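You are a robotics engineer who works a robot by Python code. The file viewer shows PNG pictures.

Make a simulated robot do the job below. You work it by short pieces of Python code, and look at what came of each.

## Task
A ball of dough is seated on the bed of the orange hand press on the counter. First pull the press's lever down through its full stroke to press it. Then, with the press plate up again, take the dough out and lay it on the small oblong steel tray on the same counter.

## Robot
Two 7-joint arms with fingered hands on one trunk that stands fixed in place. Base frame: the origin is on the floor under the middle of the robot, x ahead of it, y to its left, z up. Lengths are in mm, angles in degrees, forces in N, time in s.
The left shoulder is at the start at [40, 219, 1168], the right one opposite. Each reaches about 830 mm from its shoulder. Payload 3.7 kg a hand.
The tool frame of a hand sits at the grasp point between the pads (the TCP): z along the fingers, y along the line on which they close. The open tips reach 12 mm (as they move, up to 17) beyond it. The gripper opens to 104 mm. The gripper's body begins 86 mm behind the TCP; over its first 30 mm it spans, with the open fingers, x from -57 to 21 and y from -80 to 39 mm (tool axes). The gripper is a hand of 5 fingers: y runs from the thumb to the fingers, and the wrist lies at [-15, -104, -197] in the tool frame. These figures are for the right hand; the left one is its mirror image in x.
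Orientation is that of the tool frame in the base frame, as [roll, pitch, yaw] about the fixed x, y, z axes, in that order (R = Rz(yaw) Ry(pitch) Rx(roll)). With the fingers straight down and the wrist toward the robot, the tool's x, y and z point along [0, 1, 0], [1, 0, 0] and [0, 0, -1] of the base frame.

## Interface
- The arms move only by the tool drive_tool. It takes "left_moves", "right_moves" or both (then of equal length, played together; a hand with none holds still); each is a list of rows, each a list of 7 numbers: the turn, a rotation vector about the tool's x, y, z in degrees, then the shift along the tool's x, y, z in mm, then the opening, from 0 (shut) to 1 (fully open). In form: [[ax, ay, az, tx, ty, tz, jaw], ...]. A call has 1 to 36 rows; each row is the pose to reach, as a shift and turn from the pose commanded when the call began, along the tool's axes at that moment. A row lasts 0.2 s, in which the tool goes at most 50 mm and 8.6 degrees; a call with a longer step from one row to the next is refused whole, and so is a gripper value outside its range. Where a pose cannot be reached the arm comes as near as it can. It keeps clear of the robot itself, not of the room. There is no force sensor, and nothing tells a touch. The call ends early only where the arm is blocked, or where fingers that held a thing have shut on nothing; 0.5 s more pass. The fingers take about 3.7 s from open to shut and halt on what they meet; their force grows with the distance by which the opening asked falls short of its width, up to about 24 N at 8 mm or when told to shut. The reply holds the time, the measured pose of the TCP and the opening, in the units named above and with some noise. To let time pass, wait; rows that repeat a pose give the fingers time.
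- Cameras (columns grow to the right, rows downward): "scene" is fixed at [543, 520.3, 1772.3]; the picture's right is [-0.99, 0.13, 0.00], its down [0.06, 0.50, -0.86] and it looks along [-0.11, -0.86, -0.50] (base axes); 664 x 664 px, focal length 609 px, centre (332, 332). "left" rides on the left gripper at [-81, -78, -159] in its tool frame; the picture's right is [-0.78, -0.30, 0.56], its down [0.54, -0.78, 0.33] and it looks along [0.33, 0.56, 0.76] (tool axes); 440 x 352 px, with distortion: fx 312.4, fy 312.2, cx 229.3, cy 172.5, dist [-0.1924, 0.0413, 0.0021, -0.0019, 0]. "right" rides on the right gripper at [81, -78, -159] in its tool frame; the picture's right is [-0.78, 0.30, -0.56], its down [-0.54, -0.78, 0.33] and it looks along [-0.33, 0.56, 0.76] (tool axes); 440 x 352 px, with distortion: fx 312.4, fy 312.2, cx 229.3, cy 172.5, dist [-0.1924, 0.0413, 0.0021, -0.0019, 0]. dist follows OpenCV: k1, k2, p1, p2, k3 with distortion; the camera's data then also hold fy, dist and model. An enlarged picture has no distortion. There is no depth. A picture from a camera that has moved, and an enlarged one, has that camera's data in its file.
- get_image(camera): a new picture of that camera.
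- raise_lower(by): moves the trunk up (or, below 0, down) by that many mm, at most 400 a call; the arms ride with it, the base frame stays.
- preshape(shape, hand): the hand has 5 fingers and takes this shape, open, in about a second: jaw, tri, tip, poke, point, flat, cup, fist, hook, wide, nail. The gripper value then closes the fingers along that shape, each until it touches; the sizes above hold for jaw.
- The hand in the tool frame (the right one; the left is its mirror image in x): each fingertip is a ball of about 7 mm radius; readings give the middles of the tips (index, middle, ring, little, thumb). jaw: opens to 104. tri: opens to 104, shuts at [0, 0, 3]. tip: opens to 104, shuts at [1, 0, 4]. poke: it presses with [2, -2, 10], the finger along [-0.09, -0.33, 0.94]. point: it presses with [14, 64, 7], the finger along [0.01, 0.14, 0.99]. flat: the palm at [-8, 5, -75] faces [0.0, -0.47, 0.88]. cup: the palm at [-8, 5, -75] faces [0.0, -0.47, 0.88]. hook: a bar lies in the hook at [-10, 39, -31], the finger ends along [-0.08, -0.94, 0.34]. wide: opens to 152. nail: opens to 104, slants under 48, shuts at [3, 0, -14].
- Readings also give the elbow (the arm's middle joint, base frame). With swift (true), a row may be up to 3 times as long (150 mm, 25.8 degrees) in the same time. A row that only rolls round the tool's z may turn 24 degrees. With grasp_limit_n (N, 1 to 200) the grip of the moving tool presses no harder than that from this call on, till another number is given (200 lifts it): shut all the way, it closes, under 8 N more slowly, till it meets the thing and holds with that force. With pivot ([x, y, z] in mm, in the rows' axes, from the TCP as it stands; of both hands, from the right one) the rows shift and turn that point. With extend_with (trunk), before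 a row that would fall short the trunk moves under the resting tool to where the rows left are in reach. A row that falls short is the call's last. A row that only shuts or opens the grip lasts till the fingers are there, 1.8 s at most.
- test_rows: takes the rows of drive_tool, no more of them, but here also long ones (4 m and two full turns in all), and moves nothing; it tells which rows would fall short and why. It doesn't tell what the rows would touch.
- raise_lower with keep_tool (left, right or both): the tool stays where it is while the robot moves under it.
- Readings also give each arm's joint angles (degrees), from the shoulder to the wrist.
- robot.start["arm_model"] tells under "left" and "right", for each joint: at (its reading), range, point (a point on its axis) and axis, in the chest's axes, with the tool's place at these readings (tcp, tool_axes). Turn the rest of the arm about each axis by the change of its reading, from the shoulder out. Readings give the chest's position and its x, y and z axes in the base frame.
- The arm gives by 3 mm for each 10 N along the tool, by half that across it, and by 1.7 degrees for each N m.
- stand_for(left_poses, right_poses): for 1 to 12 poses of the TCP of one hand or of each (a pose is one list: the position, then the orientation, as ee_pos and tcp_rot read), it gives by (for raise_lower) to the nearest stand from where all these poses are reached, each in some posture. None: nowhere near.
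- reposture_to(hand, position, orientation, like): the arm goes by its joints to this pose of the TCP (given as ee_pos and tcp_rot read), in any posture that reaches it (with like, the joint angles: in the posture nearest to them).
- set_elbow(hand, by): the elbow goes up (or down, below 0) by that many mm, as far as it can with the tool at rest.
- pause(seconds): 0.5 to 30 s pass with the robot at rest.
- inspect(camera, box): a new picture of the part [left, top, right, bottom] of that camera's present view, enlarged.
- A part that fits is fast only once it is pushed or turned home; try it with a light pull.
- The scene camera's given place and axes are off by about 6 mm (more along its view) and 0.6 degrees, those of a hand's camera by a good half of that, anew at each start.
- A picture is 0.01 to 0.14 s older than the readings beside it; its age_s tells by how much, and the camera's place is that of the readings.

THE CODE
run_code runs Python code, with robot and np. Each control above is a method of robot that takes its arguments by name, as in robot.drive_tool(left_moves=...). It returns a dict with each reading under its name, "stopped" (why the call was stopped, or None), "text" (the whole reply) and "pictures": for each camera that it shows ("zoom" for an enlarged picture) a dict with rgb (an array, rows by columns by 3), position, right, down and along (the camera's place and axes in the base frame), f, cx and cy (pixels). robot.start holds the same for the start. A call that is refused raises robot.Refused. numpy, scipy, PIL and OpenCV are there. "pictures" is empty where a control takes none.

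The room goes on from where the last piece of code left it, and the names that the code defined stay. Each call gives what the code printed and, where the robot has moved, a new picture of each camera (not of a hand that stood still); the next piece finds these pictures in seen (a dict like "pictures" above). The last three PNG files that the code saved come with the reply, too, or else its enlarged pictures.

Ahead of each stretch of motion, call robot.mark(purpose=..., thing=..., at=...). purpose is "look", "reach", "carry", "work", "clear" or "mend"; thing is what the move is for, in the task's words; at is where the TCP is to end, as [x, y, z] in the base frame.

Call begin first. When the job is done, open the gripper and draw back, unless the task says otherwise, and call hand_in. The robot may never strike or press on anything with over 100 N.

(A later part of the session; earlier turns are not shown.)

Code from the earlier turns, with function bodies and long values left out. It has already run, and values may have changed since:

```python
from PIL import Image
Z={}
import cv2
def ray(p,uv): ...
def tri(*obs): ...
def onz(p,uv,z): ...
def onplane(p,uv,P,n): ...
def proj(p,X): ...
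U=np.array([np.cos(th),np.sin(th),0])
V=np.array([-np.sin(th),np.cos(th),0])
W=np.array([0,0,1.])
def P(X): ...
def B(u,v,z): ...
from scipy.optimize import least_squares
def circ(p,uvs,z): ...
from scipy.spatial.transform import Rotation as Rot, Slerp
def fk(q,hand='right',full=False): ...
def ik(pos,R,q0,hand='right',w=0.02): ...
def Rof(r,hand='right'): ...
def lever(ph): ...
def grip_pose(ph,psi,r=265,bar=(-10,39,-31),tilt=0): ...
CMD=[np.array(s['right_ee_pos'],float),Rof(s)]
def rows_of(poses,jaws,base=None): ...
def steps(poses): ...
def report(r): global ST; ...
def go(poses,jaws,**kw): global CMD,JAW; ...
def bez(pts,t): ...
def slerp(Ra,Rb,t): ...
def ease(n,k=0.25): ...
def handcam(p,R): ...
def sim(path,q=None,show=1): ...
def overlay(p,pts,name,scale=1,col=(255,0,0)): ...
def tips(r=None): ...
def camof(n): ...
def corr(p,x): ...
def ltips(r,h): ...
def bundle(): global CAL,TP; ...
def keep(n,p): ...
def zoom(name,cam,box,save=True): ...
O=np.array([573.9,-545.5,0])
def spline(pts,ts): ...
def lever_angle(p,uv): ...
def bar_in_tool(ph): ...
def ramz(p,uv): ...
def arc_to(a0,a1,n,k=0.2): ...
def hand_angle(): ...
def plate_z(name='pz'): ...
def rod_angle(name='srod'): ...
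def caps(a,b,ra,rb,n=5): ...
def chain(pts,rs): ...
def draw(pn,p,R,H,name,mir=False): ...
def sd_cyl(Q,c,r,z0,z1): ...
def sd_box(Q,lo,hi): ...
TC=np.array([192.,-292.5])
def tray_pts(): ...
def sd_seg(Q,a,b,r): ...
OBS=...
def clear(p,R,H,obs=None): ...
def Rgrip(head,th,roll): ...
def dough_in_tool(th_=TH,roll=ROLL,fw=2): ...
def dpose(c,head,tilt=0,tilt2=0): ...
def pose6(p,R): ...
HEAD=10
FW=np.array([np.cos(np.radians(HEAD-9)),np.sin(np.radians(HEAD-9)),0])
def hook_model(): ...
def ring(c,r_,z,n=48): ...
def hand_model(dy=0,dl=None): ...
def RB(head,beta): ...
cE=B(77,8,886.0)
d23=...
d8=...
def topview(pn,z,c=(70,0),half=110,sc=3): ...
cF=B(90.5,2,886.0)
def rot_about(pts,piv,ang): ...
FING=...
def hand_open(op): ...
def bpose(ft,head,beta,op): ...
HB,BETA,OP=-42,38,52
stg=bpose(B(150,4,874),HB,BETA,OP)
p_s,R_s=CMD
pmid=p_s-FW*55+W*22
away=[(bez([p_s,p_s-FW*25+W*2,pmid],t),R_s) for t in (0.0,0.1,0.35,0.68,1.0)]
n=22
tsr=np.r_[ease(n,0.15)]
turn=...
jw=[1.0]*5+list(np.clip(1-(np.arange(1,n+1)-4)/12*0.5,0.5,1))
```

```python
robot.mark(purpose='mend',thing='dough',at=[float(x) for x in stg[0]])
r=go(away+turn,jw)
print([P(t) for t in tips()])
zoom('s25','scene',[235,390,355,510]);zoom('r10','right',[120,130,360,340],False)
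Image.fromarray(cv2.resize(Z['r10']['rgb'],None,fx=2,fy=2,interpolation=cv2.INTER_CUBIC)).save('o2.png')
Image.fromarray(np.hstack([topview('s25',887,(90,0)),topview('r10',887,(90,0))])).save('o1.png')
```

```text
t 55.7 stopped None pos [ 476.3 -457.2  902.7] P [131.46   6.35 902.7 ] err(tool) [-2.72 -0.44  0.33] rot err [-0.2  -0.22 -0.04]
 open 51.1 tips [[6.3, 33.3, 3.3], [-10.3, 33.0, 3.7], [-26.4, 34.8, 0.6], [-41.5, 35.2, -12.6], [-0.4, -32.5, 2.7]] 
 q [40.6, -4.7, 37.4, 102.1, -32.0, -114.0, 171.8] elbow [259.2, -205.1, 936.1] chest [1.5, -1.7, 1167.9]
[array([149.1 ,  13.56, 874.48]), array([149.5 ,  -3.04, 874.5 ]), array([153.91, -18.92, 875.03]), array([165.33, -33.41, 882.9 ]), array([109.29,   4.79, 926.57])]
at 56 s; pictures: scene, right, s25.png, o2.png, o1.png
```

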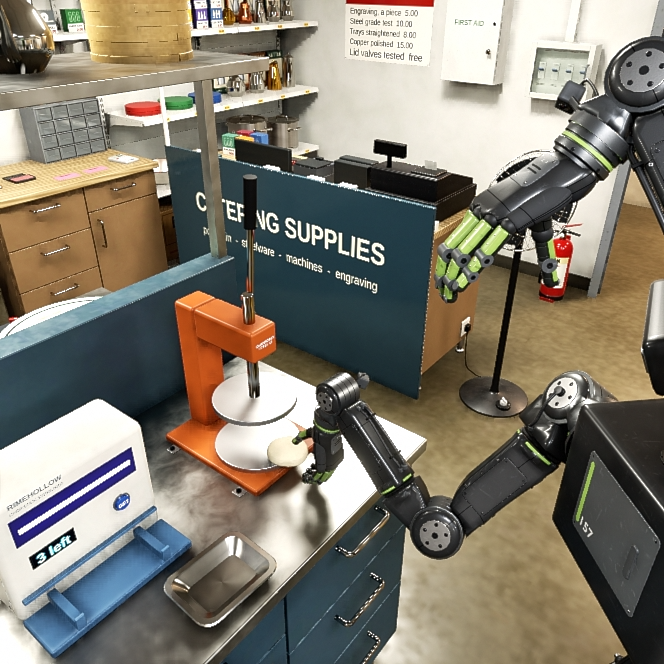

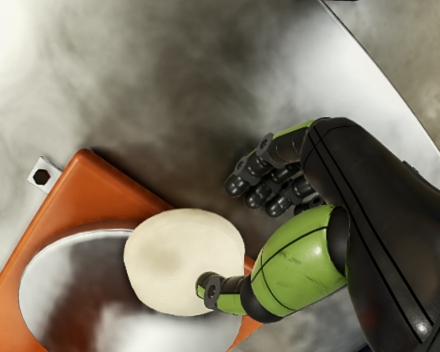

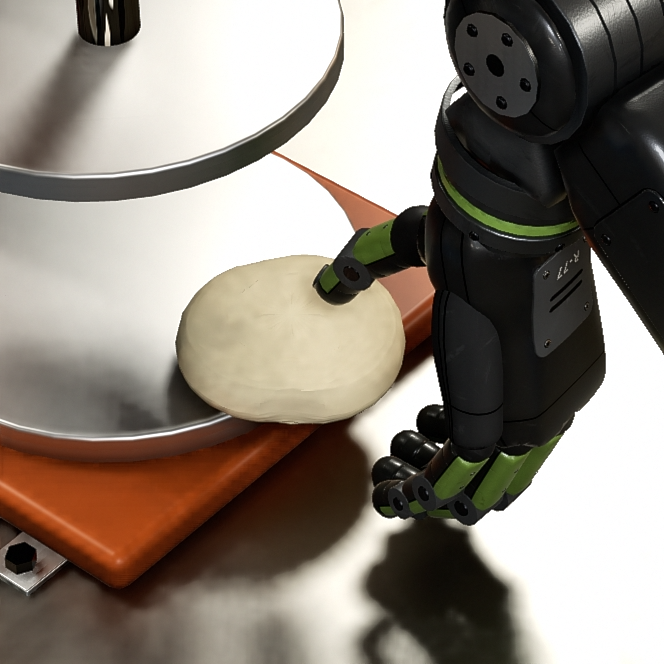

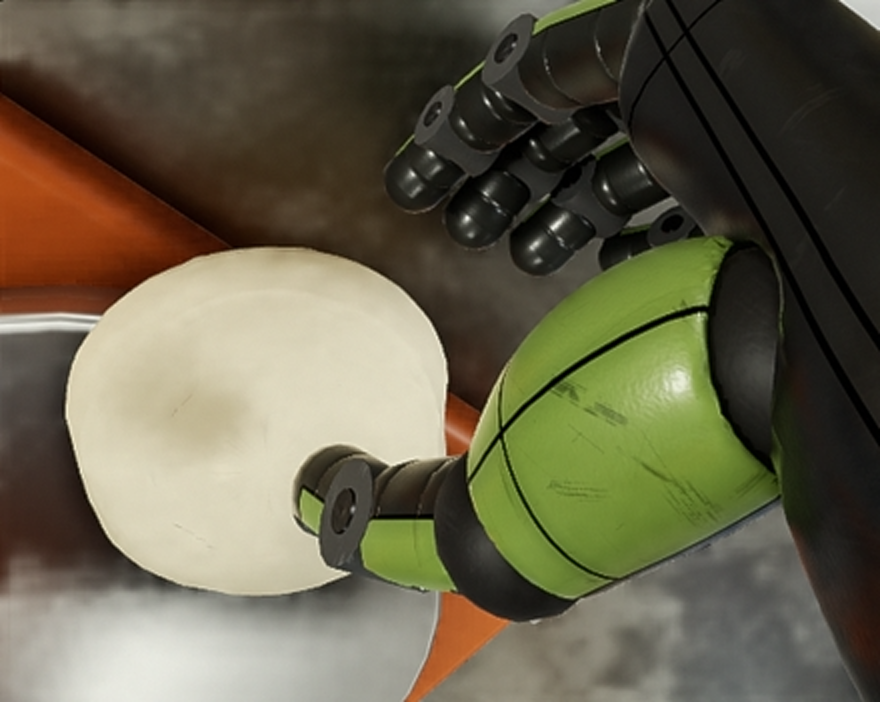

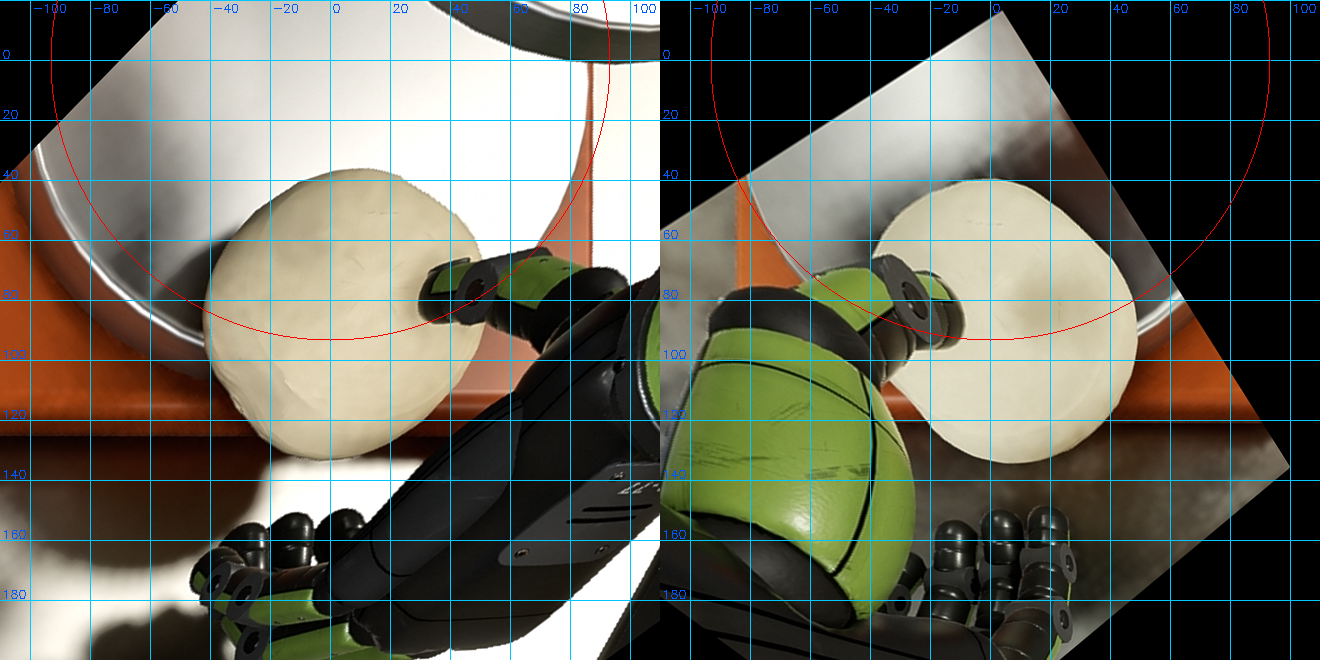

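```python
X,e=tri(('s25',(383,470)),('r10',(537/2,247/2)));print('ring tip',P(X),e)
X,e=tri(('s25',(407,446)),('r10',(473/2,220/2)));print('mid tip',P(X),e)
X,e=tri(('s25',(431,420)),('r10',(412/2,186/2)));print('idx tip',P(X),e)
print('base front edge',[P(onz('r10',np.array(uv)/2,z)) for uv in [(0,95),(230,245)] for z in (850,)],[P(onz('s25',uv,850)) for uv in [(135,583),(320,425)]],[P(onz('s25',uv,866)) for uv in [(125,560),(285,425)]])
wp=[(150,874,38),(134,867.5,39),(120,867.5,39),(115,873,38),(109,876,37),(103.5,878,35),(100,885,30),(95,888.5,25)]
sc=spline(wp,ease(12,0.15))
scoop=[bpose(B(u_,4,z_),HB,b_,OP) for u_,z_,b_ in sc]
for w_,(p,R) in zip(sc,scoop): print(w_,clear(p,R,hand_open(OP),['upper','lower','base','counter']))
OPC=8
pinch=bpose(B(95,4,889),HB,23,OPC);print(clear(*pinch,hand_open(OPC),['upper','lower','base','counter']))
for ht,bt in ((0,35),(15,35),(30,35),(15,50),(30,50)):
    f_=np.array([np.cos(np.radians(ht)),np.sin(np.radians(ht)),0])
    route=scoop+[pinch,bpose(B(125,-10,930),-35,12,OPC),bpose(B(170,-130,935),(ht-40)/2,12,OPC),bpose(B(*TC,930)-f_*15,ht,12,OPC),bpose(B(*TC,880)-f_*15,ht,bt,OPC),bpose(B(*TC,895)-f_*60,ht,bt,40)]
    print(ht,bt,robot.test_rows(right_moves=rows_of(route,0.5))['text'].split('\n')[0])
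```

```text
ring tip [153.74 -19.74 875.43] [2.3, 2.3]
mid tip [150.61  -3.47 874.45] [1.2, 1.2]
idx tip [148.7   12.92 874.68] [1.0, 1.0]
base front edge [array([101.93,  89.72, 850.  ]), array([102.38,  26.85, 850.  ])] [array([  99.27, -101.46,  850.  ]), array([ 97.88,   4.33, 850.  ])] [array([ 100.1 , -106.31,  866.  ]), array([ 98.97, -16.73, 866.  ])]
[148.38 873.24  38.11] {'upper': (49.9, 'thumb'), 'lower': (42.2, 'thumb'), 'base': (27.1, 'index'), 'counter': (11.9, 'middle')}
[143.5  871.02  38.45] {'upper': (48.4, 'thumb'), 'lower': (38.6, 'thumb'), 'base': (22.1, 'index'), 'counter': (9.8, 'middle')}
[137.16 868.52  38.83] {'upper': (46.1, 'thumb'), 'lower': (32.4, 'middle'), 'base': (15.7, 'index'), 'counter': (7.4, 'middle')}
[130.07 866.48  39.17] {'upper': (43.0, 'thumb'), 'lower': (25.3, 'middle'), 'base': (8.6, 'index'), 'counter': (5.4, 'middle')}
[123.06 866.19  39.23] {'upper': (38.8, 'thumb'), 'lower': (18.3, 'middle'), 'base': (1.6, 'index'), 'counter': (5.1, 'middle')}
[117.85 869.69  38.61] {'upper': (33.3, 'thumb'), 'lower': (13.1, 'middle'), 'base': (-3.6, 'index'), 'counter': (8.5, 'middle')}
[113.06 874.4   37.7 ] {'upper': (27.6, 'thumb'), 'lower': (8.2, 'middle'), 'base': (-2.9, 'middle'), 'counter': (12.9, 'middle')}
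[106.63 876.62  36.38] {'upper': (23.0, 'thumb'), 'lower': (1.8, 'middle'), 'base': (-1.0, 'middle'), 'counter': (14.8, 'middle')}
[102.04 879.99  33.6 ] {'upper': (20.2, 'thumb'), 'lower': (-3.0, 'middle'), 'base': (1.3, 'middle'), 'counter': (17.5, 'middle')}
[ 99.8  885.3   29.72] {'upper': (17.8, 'thumb'), 'lower': (-2.5, 'middle'), 'base': (5.4, 'middle'), 'counter': (21.9, 'middle')}
[ 96.37 887.87  26.21] {'upper': (16.2, 'thumb'), 'lower': (-0.7, 'middle'), 'base': (6.6, 'middle'), 'counter': (23.6, 'middle')}
[ 95.  888.5  25. ] {'upper': (15.9, 'thumb'), 'lower': (-0.5, 'middle'), 'base': (6.9, 'middle'), 'counter': (23.9, 'middle')}
{'upper': (51.4, 'thumb'), 'lower': (0.6, 'middle'), 'base': (3.7, 'middle'), 'counter': (18.2, 'middle')}
0 35 every row is in reach
15 35 every row is in reach
30 35 every row is in reach
15 50 every row is in reach
30 50 every row is in reach
at 56 s; pictures: scene
```

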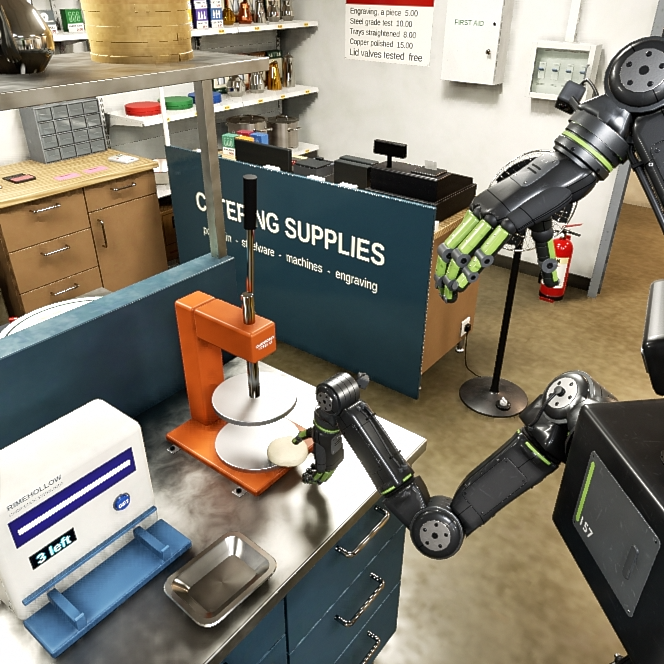

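```python
OBS['base']=lambda Q:sd_box(Q,(-185,-110,848),(101.5,110,867))
OBS['lower']=lambda Q:sd_cyl(Q,(0,0),93.5,860,878.5)
def hand_open(op):
    H=hand_model((104-op)/2);yt=op/2+7.5
    for k,(pts,rs) in FING.items():
        pts=np.array(pts,float);d=pts[3]-pts[0];zt=pts[3][2] if k!='little' else -12.6
        e=np.array([yt-pts[0][1],zt-pts[0][2]]);ang=np.arctan2(d[1],d[2])-np.arctan2(*e)
        Q=rot_about(pts,pts[0],ang);Q[:,1:]=pts[0][1:]+(Q[:,1:]-pts[0][1:])*np.hypot(*e)/np.hypot(d[1],d[2])
        H[k]=np.array(chain(Q,rs))
    return H
wp=[(150,874,38),(136,867.5,38.5),(122,866.5,38.5),(111.5,868,38.5),(107,873.5,37),(103,878,35),(100.5,885,30),(95,888.5,25)]
sc=spline(wp,ease(12,0.15))
scoop=[bpose(B(u_,4.5,z_),HB,b_,OP) for u_,z_,b_ in sc]
for w_,(p,R) in zip(sc,scoop): print(w_,clear(p,R,hand_open(OP),['upper','lower','base','counter']))
robot.mark(purpose='reach',thing='dough',at=[float(x) for x in scoop[-1][0]])
r=go(scoop,0.5)
print([P(t) for t in tips()])
def views(k,sbox=[235,390,355,510],rbox=[120,130,360,340],z=890,c=(90,0)):
    zoom(f's{k}','scene',sbox);zoom(f'r{k}','right',rbox,False)
    Image.fromarray(cv2.resize(Z[f'r{k}']['rgb'],None,fx=2,fy=2,interpolation=cv2.INTER_CUBIC)).save('o2.png')
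    Image.fromarray(np.hstack([topview(f's{k}',z,c),topview(f'r{k}',z,c)])).save('o1.png')
views(30)
```

```text
[148.28 873.    38.09] {'upper': (50.1, 'thumb'), 'lower': (42.1, 'thumb'), 'base': (39.5, 'middle'), 'counter': (14.1, 'middle')}
[143.16 870.22  38.33] {'upper': (48.9, 'thumb'), 'lower': (38.0, 'thumb'), 'base': (34.1, 'index'), 'counter': (11.4, 'middle')}
[136.8  867.71  38.49] {'upper': (46.8, 'thumb'), 'lower': (34.5, 'thumb'), 'base': (27.6, 'index'), 'counter': (8.9, 'middle')}
[130.16 866.7   38.46] {'upper': (43.5, 'thumb'), 'lower': (29.0, 'middle'), 'base': (20.9, 'index'), 'counter': (7.9, 'middle')}
[123.06 866.53  38.47] {'upper': (39.2, 'thumb'), 'lower': (21.9, 'middle'), 'base': (13.8, 'index'), 'counter': (7.8, 'middle')}
[115.65 866.57  38.7 ] {'upper': (34.3, 'thumb'), 'lower': (14.5, 'middle'), 'base': (6.4, 'index'), 'counter': (7.9, 'middle')}
[109.95 869.5   38.15] {'upper': (29.1, 'thumb'), 'lower': (8.8, 'middle'), 'base': (1.1, 'middle'), 'counter': (10.6, 'middle')}
[105.67 874.94  36.47] {'upper': (23.7, 'thumb'), 'lower': (4.5, 'middle'), 'base': (1.1, 'middle'), 'counter': (15.6, 'middle')}
[102.12 880.06  33.77] {'upper': (20.1, 'thumb'), 'lower': (1.1, 'middle'), 'base': (5.3, 'middle'), 'counter': (19.9, 'middle')}
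[100.25 885.35  29.65] {'upper': (18.0, 'thumb'), 'lower': (1.8, 'middle'), 'base': (9.9, 'middle'), 'counter': (24.0, 'middle')}
[ 96.53 887.86  26.17] {'upper': (16.3, 'thumb'), 'lower': (2.1, 'middle'), 'base': (11.1, 'middle'), 'counter': (25.5, 'middle')}
[ 95.  888.5  25. ] {'upper': (15.9, 'thumb'), 'lower': (2.4, 'middle'), 'base': (11.0, 'middle'), 'counter': (25.8, 'middle')}
t 58.6 stopped None pos [ 504.6 -488.3  919.2] P [ 89.46   8.4  919.2 ] err(tool) [-1.83  3.42 -4.64] rot err [-1.3  -0.09 -0.27]
 open 55.0 tips [[6.5, 32.0, 3.0], [-11.0, 39.6, 4.4], [-26.4, 34.8, 0.6], [-41.5, 35.2, -12.6], [-0.4, -32.5, 2.7]] 
 q [40.0, -4.1, 37.7, 100.9, -29.5, -101.2, 172.6] elbow [254.5, -210.4, 933.4] chest [0.6, -0.6, 1166.9]
[array([100.58,  15.62, 889.21]), array([103.63,  -1.72, 881.71]), array([105.74, -17.05, 887.64]), array([118.56, -31.49, 893.08]), array([ 72.69,   6.99, 947.14])]
at 59 s; pictures: scene, right, s30.png, o2.png, o1.png
```

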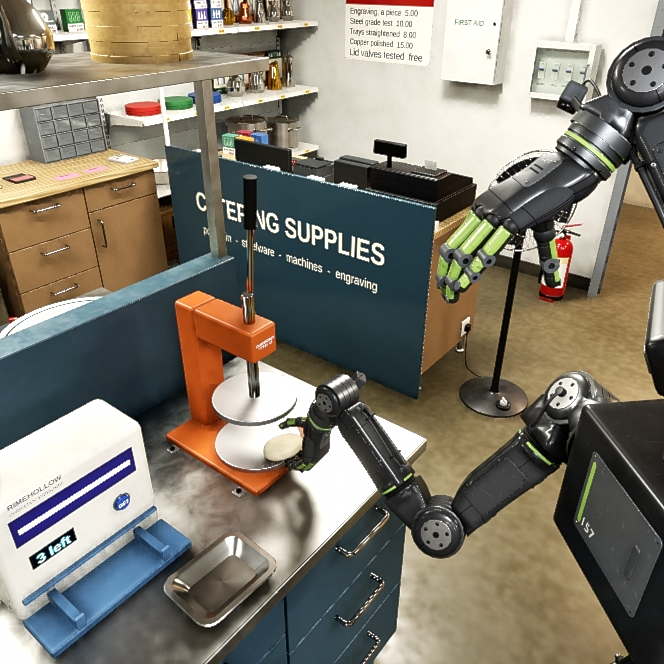

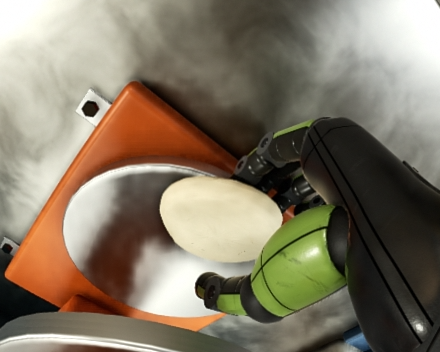

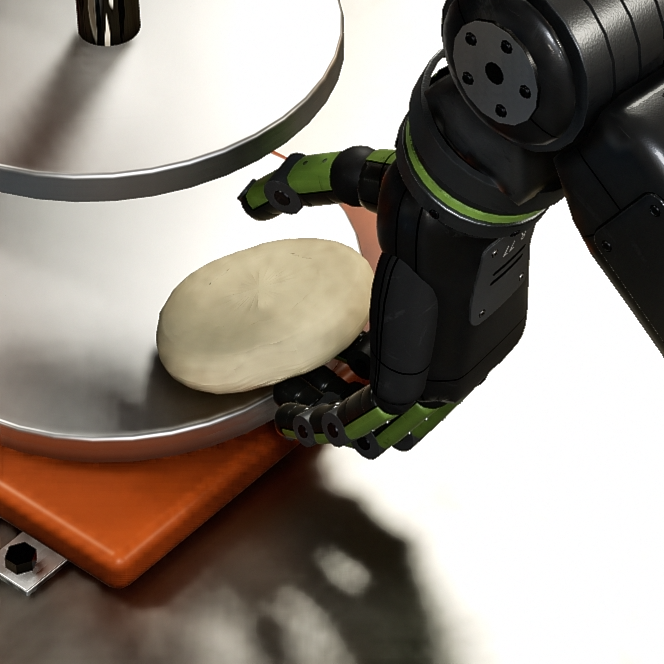

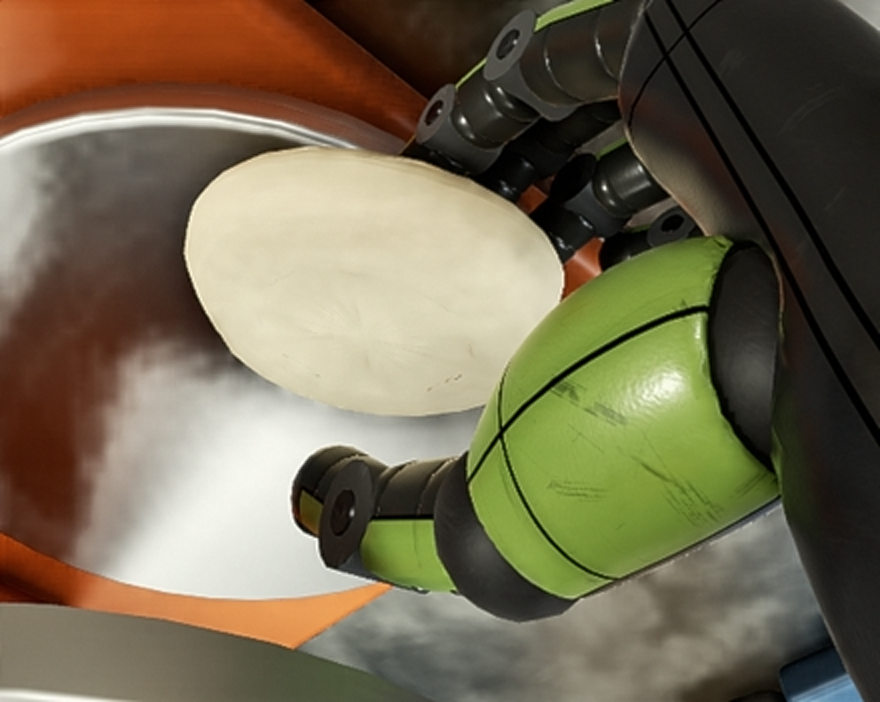

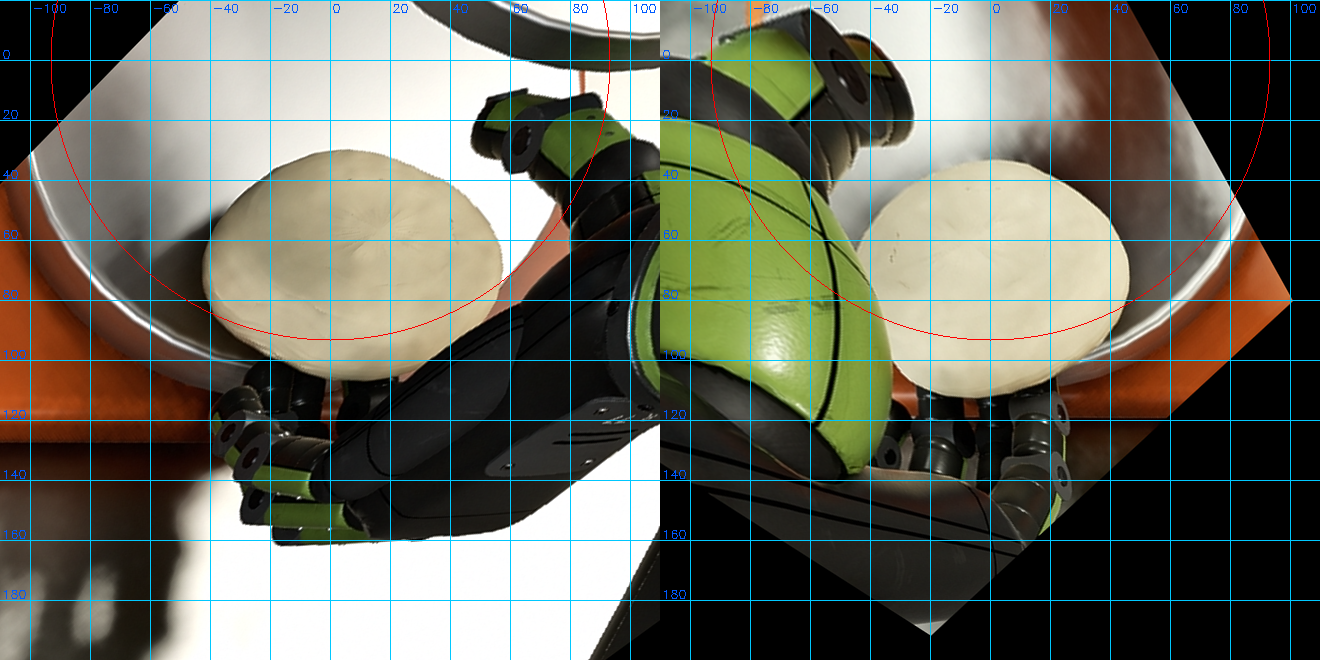

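```python
ez=[bpose(B(u_,4.5,z_),HB,b_,OP) for u_,z_,b_ in [(98,889.5,24.5),(100,891.5,23.5),(98.5,893,22),(95,893,21),(93,892.5,20)]]
robot.mark(purpose='reach',thing='dough',at=[float(x) for x in ez[-1][0]])
r=go(ez,0.5)
print([P(t) for t in tips()])
views(31)
```

```text
t 60.7 stopped None pos [ 507.4 -491.4  926. ] P [ 85.29   8.62 926.  ] err(tool) [-1.5  -0.54 -0.92] rot err [ 0.1 -0.   0. ]
 open 51.8 tips [[6.0, 32.4, 4.0], [-10.7, 34.5, 4.0], [-26.4, 34.8, 0.6], [-41.5, 35.2, -12.6], [-0.4, -32.5, 2.7]] 
 q [37.7, -6.3, 38.1, 104.6, -29.0, -94.9, 172.3] elbow [246.9, -197.8, 925.8] chest [1.4, -1.7, 1166.8]
[array([ 92.25,  14.98, 894.17]), array([ 93.81,  -1.66, 892.2 ]), array([ 97.89, -17.18, 893.07]), array([111.19, -31.62, 897.19]), array([ 71.73,   7.53, 955.64])]
at 61 s; pictures: scene, right, s31.png, o2.png, o1.png
```

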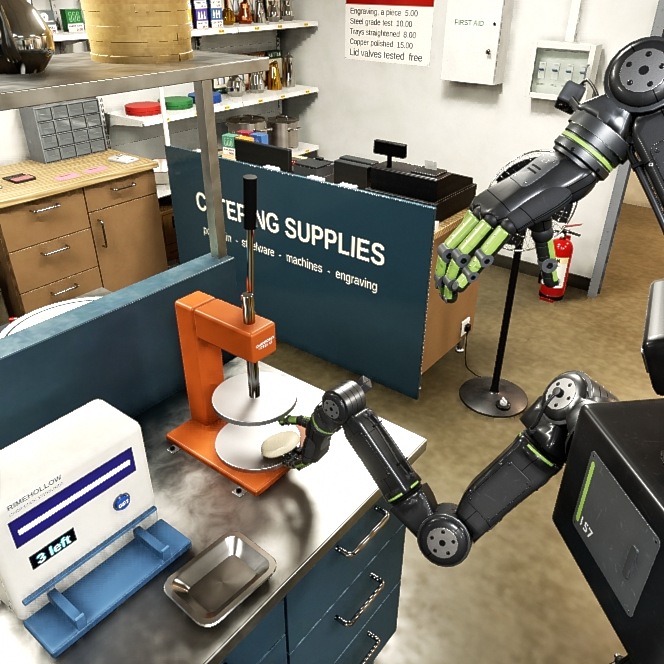

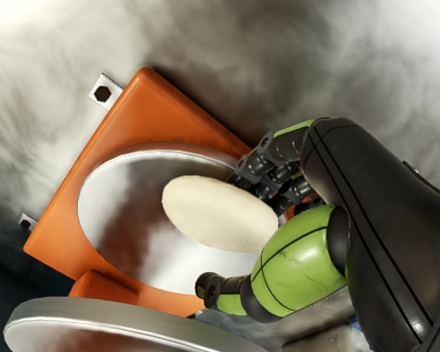

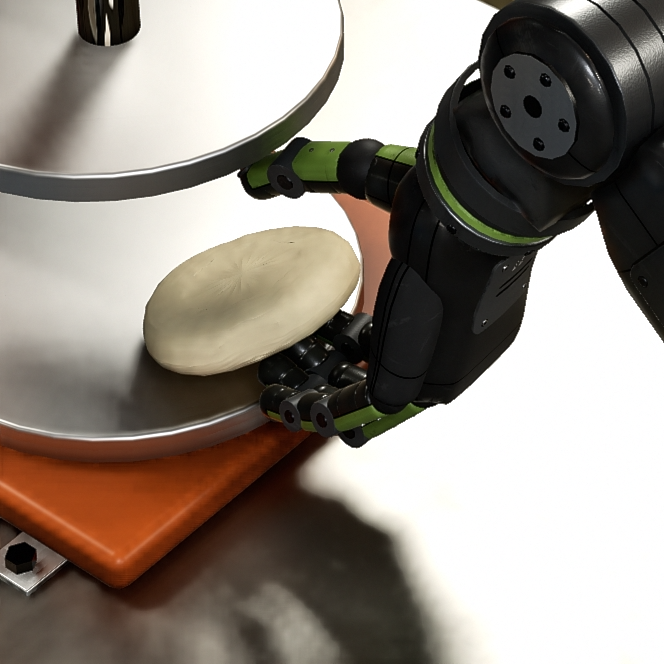

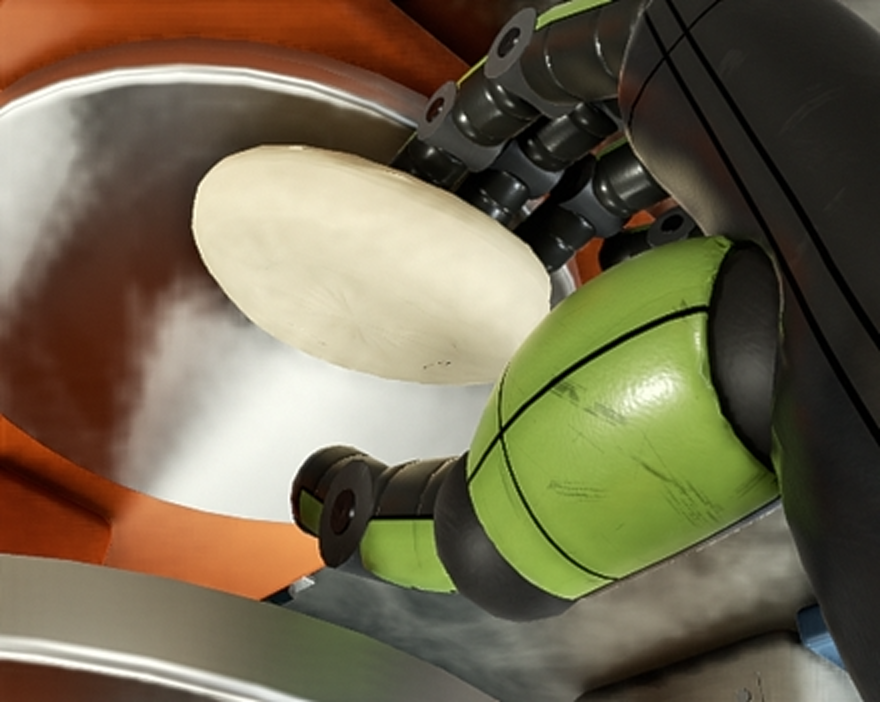

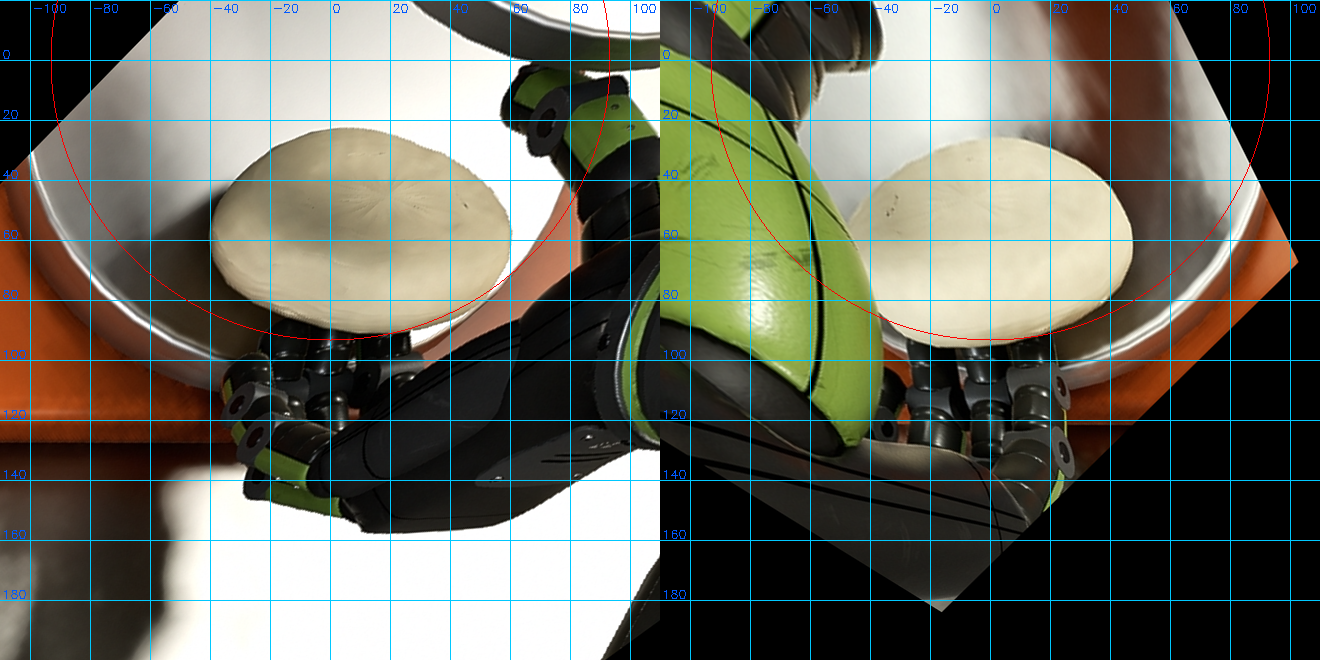

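```python
def fit_disc(obs,x0,rad=45,th=9,free=True):
    rays=[ray(p,uv) for p,uvs in obs for uv in uvs]
    def frame(x):
        return B(*x[:3]),Rot.from_rotvec(np.radians(x[3])*(-V)+np.radians(x[4])*U).as_matrix()@W
    def f(x):
        c,n=frame(x);res=[]
        for o,d in rays:
            t0=(c-o)@d;Q=o+np.outer(np.linspace(t0-60,t0+60,241),d)-c
            h=Q@n;rr=np.sqrt(np.maximum((Q*Q).sum(1)-h*h,0))
            res.append((np.hypot(np.maximum(rr-(x[5]-x[6]),0),h)-x[6]).min())
        # rests on the bed
        low=c[2]-(x[5]-x[6])*np.sqrt(1-n[2]**2)-x[6]
        return np.r_[res,(x[5]-rad)/2,(x[6]-th),0 if free else (low-878.5)]
    r_=least_squares(f,np.r_[x0,rad,th],diff_step=None,x_scale=1.0)
    return r_.x,frame(r_.x),np.sqrt(np.mean(r_.fun**2))
o_s=[(143,325),(150,295),(175,267),(215,248),(260,232),(300,226),(335,234),(358,258),(358,285),(338,313),(300,343),(260,362),(215,374),(175,373),(150,355)]
o_r=np.array([(192,215),(203,178),(235,152),(280,144),(340,151),(400,170),(460,199),(515,237),(548,280),(500,378),(450,384),(380,376),(310,355),(250,320),(208,270)])/2
x,(c,n),e=fit_disc([('s31',o_s),('r31',o_r)],[68,3,900,20,0],free=False);print(x,e)
ax=U-n*(U@n);ax/=np.linalg.norm(ax)
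for t in tips(): print('along',round((t-c)@ax,1),'lat',round((t-c)@V,1),'normal',round((t-c)@n,1))
o_s0=[(176,345),(185,308),(215,275),(260,260),(310,255),(380,283),(402,320),(403,360),(385,393),(350,417),(300,424),(250,421),(210,405),(185,378)]
o_r0=np.array([(66,405),(80,345),(125,295),(190,260),(270,247),(345,260),(410,300),(443,360),(447,420),(330,583),(270,595),(190,588),(125,555),(85,490)])/2
print(fit_disc([('s25',o_s0),('r10',o_r0)],[83,3,888,0,0])[::2])
```

```text
[ 64.28   4.2  896.3   19.58   1.4   44.3    7.54] 1.1228308547546275
along 25.5 lat 10.8 normal -11.6
along 26.5 lat -5.9 normal -13.6
along 30.8 lat -21.4 normal -13.8
along 44.8 lat -35.8 normal -14.0
along 26.9 lat 3.3 normal 53.3
(array([ 86.22,   3.91, 886.55,  -2.29,  -1.31,  44.1 ,   9.17]), np.float64(1.435593302807775))
at 61 s; pictures: none, as the robot has not moved
```

```python
ops=[47,42,37,32,27,22,17,12,7,7]
cl=[bpose(B(93,4.5,892.5),HB,20+2*min(1,i/5),o) for i,o in enumerate(ops)]
print([clear(p,R,hand_open(o),['lower','base']) for (p,R),o in zip(cl[-2:],ops[-2:])])
tt=robot.test_rows(right_moves=rows_of(cl,[o/104 for o in ops]))['text'];print(tt)
if 'every row is in reach' in tt:
    robot.mark(purpose='reach',thing='dough',at=[float(x) for x in cl[-1][0]])
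    r=go(cl,[o/104 for o in ops])
    print([P(t) for t in tips()])
    views(32,sbox=[240,400,340,500])
```

```text
[{'lower': (3.4, 'middle'), 'base': (8.7, 'middle')}, {'lower': (3.4, 'middle'), 'base': (8.7, 'middle')}]
every row is in reach
right fingertips at the last pose, as now bent (base frame): [[492.0, -485.0, 873.0], [503.0, -472.0, 872.0], [512.0, -459.0, 873.0], [512.0, -439.0, 876.0], [513.0, -497.0, 935.0]]
t 63.2 stopped None pos [ 501.  -486.8  905. ] P [ 93.07   9.88 905.  ] err(tool) [-0.63 -0.46 -1.5 ] rot err [0.2  0.19 0.07]
 open 9.6 tips [[5.2, 9.5, 3.7], [-10.8, 11.3, 4.1], [-26.7, 5.6, 1.1], [-43.6, 7.1, -11.2], [0.3, -12.6, 2.4]] 
 q [36.1, -7.5, 39.1, 104.2, -28.9, -94.2, 172.5] elbow [235.8, -188.4, 922.3] chest [1.5, -1.7, 1166.8]
[array([ 92.92,  15.08, 894.81]), array([ 93.97,  -0.89, 892.99]), array([ 95.39, -16.74, 899.39]), array([108.15, -33.06, 902.57]), array([ 86.16,   9.85, 915.81])]
at 63 s; pictures: scene, right, s32.png, o2.png, o1.png
```

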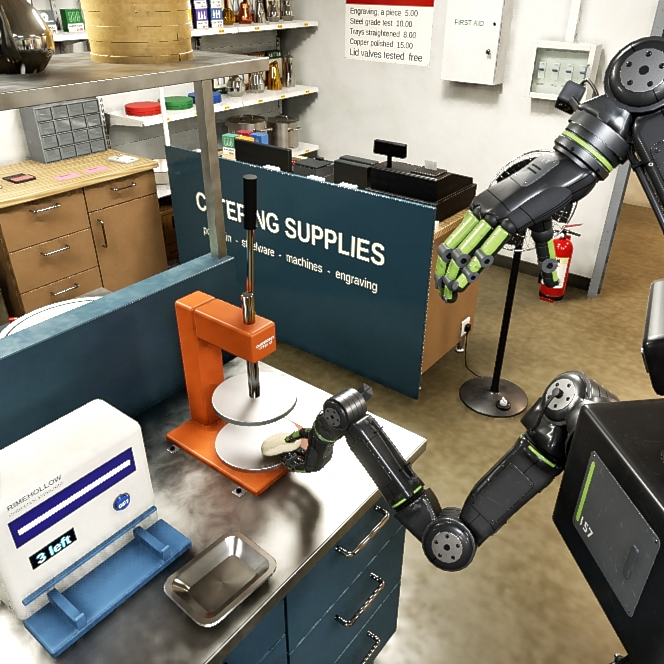

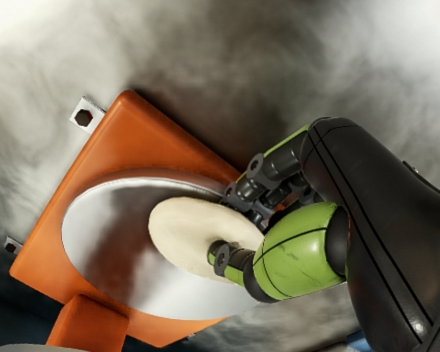

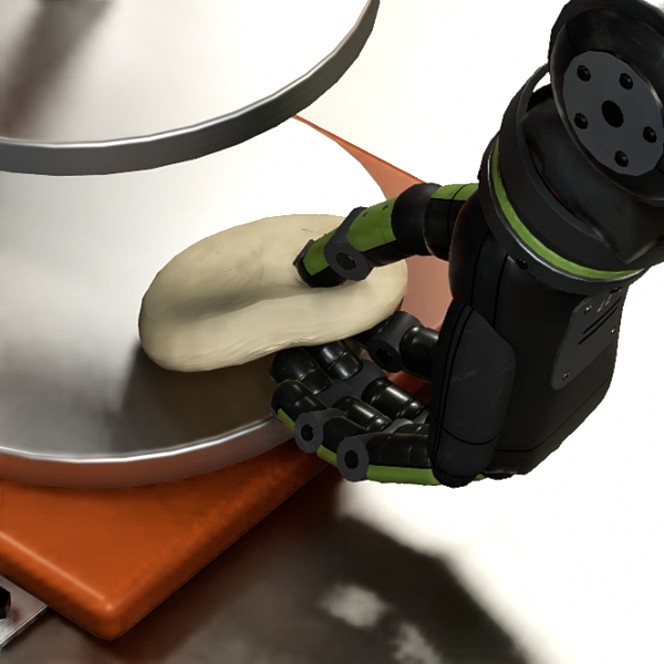

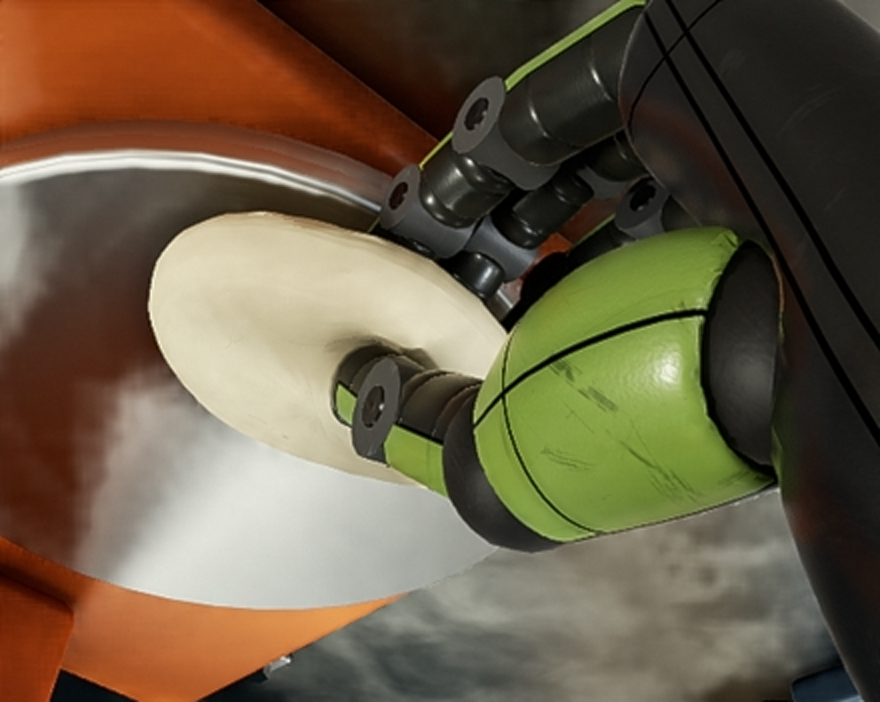

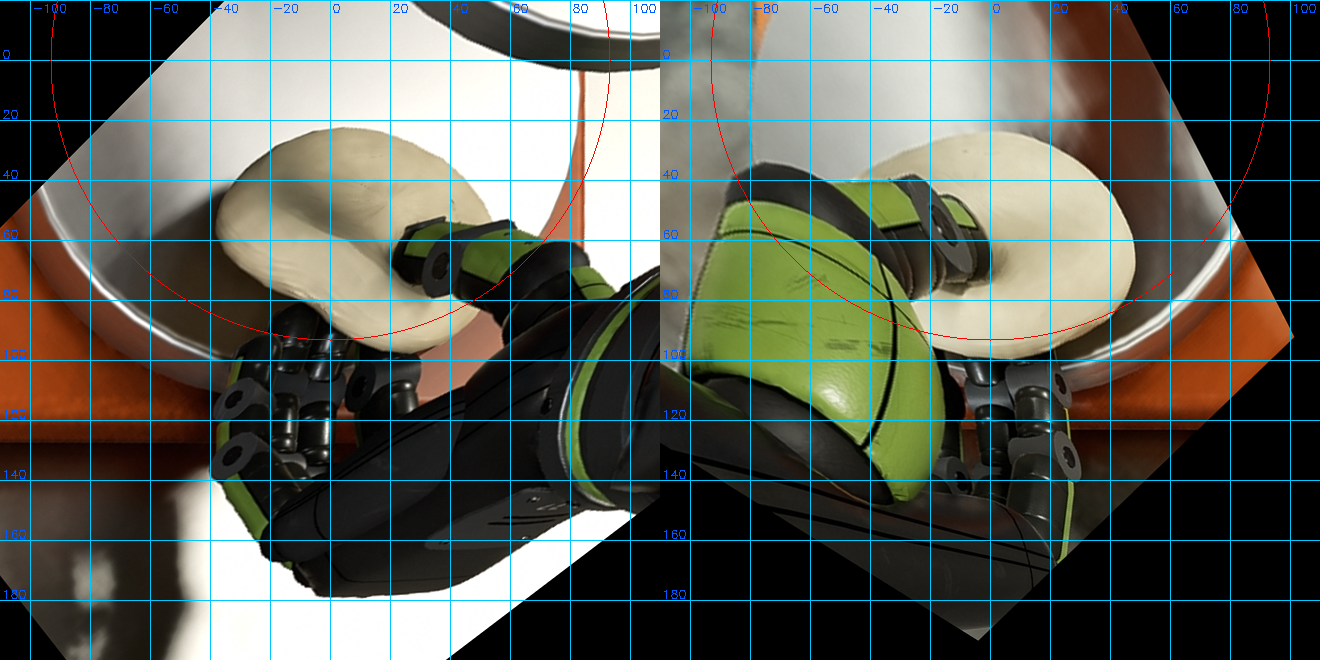

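```python
OPC=7;JC=OPC/104
robot.mark(purpose='carry',thing='dough',at=[float(x) for x in B(TC[0]+15,TC[1]+22,885)])
lift=[bpose(B(93+8*t,4.5,892.5+33*t),HB+2*t,22-12*t,OPC) for t in ease(6,0.3)]
print([clear(p,R,hand_open(OPC),['upper','base','counter']) for p,R in lift])
r=go(lift,JC)
print([P(t) for t in tips()])
views(33,sbox=[240,390,340,490],z=915)
```

```text
[{'upper': (48.4, 'thumb'), 'base': (10.7, 'middle'), 'counter': (22.8, 'middle')}, {'upper': (45.6, 'thumb'), 'base': (16.6, 'middle'), 'counter': (27.5, 'middle')}, {'upper': (41.5, 'thumb'), 'base': (23.8, 'middle'), 'counter': (33.3, 'middle')}, {'upper': (37.0, 'thumb'), 'base': (31.1, 'middle'), 'counter': (39.2, 'middle')}, {'upper': (32.8, 'thumb'), 'base': (37.1, 'middle'), 'counter': (44.0, 'middle')}, {'upper': (31.4, 'thumb'), 'base': (39.2, 'middle'), 'counter': (45.6, 'middle')}]
t 64.9 stopped None pos [ 494.4 -478.8  936.6] P [103.39   8.87 936.6 ] err(tool) [-1.85  0.55 -1.14] rot err [-0.3  -0.02  0.1 ]
 open 3.8 tips [[5.9, 9.3, 4.6], [-10.7, 9.3, 3.8], [-27.3, 4.8, 0.6], [-42.2, 5.0, -12.1], [-0.1, -14.9, 3.7]] 
 q [29.6, -9.4, 35.7, 113.9, -24.5, -87.4, 172.0] elbow [212.1, -176.7, 904.2] chest [1.4, -1.7, 1167.3]
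[array([100.04,  14.49, 926.62]), array([102.24,  -1.98, 926.79]), array([105.99, -18.32, 931.82]), array([119.75, -32.09, 933.92]), array([ 97.12,   8.26, 950.6 ])]
at 65 s; pictures: scene, right, s33.png, o2.png, o1.png
```

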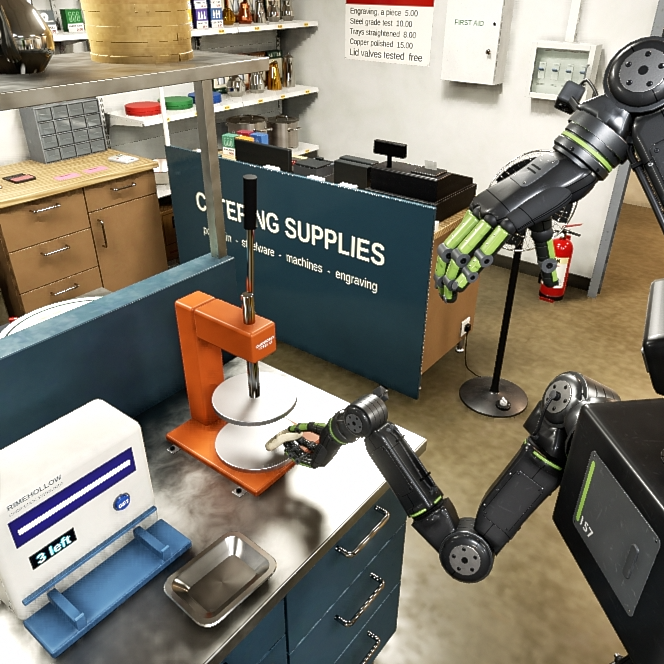

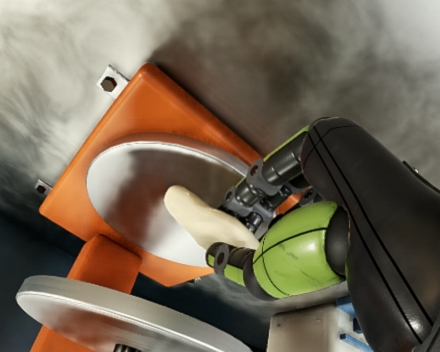

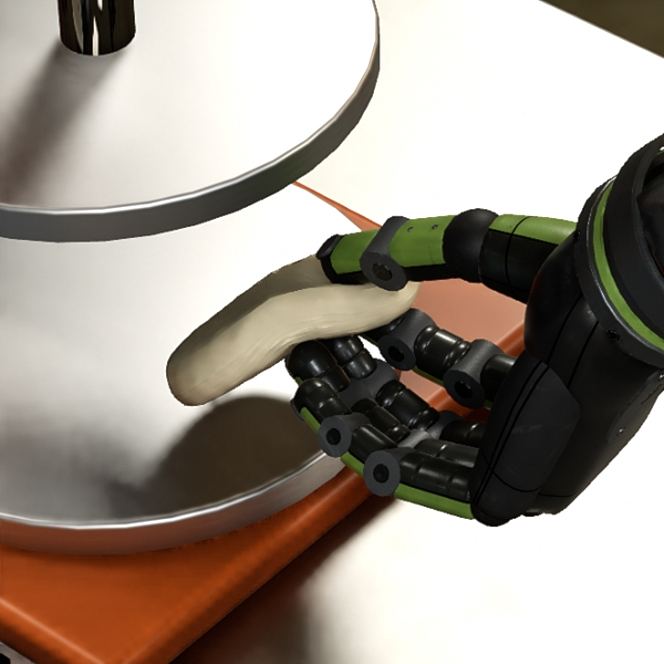

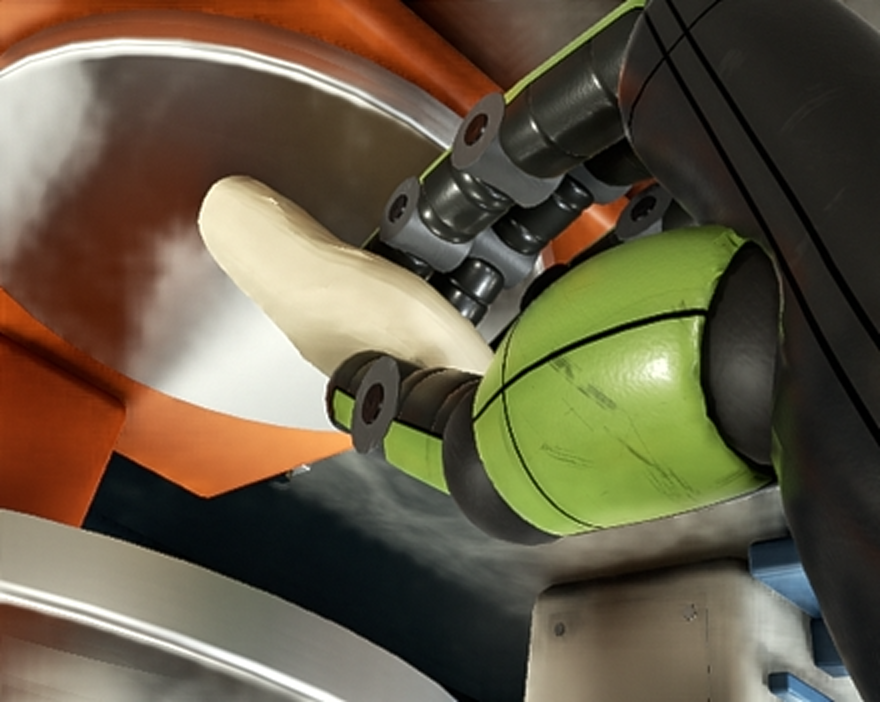

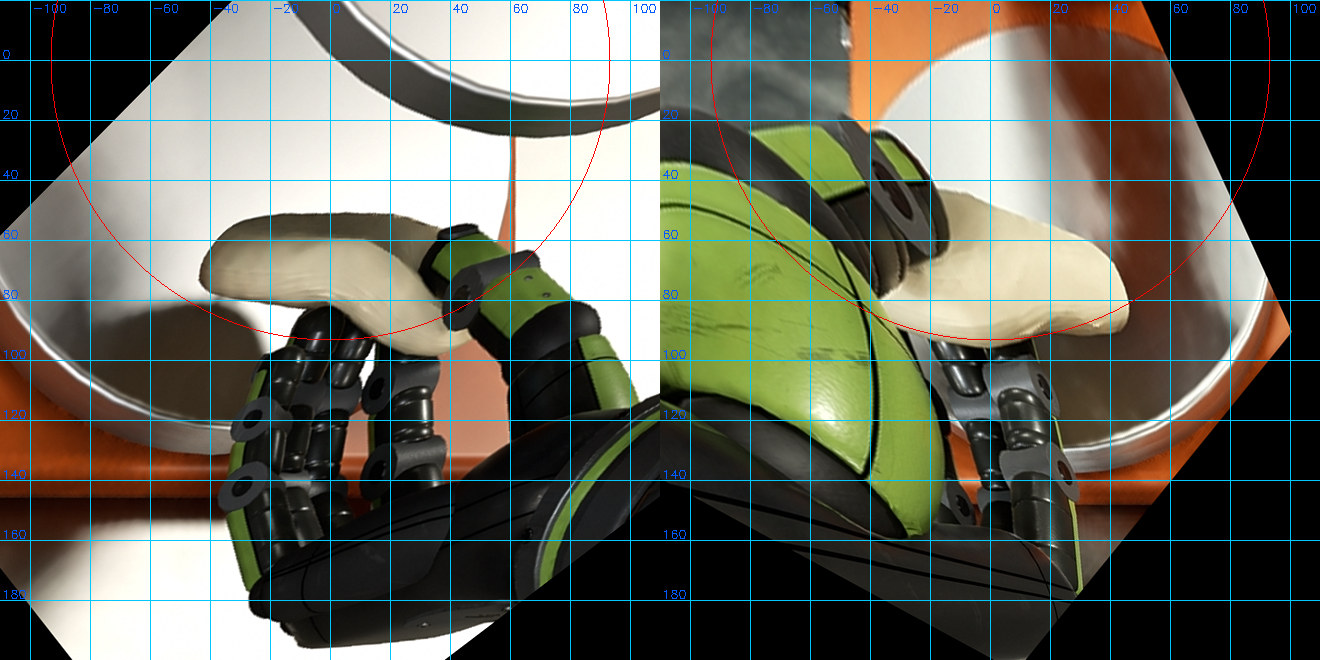

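```python
report(robot.pause(seconds=2))
views(34,sbox=[240,390,340,490],z=915)
a=Z['s33']['rgb'][200:500,130:480];b=Z['s34']['rgb'][200:500,130:480]
m=np.dstack([cv2.cvtColor(a,cv2.COLOR_RGB2GRAY),cv2.cvtColor(b,cv2.COLOR_RGB2GRAY),cv2.cvtColor(b,cv2.COLOR_RGB2GRAY)])
Image.fromarray(cv2.resize(m,None,fx=2.5,fy=2.5,interpolation=cv2.INTER_CUBIC)).save('o1.png')
print(proj('s34',B(52,4,880)))
```

```text
t 66.9 stopped None pos [ 494.3 -478.7  936.7] P [103.54   8.87 936.7 ] err(tool) [-1.86  0.47 -1.3 ] rot err [-0.3   0.08  0.12]
 open 3.4 tips [[5.9, 9.3, 4.6], [-11.3, 9.4, 5.1], [-26.8, 3.7, 0.9], [-41.3, 3.3, -11.5], [-0.1, -14.9, 3.7]] 
 q [29.6, -9.4, 35.7, 114.0, -24.5, -87.4, 172.0] elbow [212.1, -176.7, 904.2] chest [1.3, -1.7, 1167.3]
[242.32 382.16]
at 67 s; pictures: scene, s34.png, o2.png, o1.png
```

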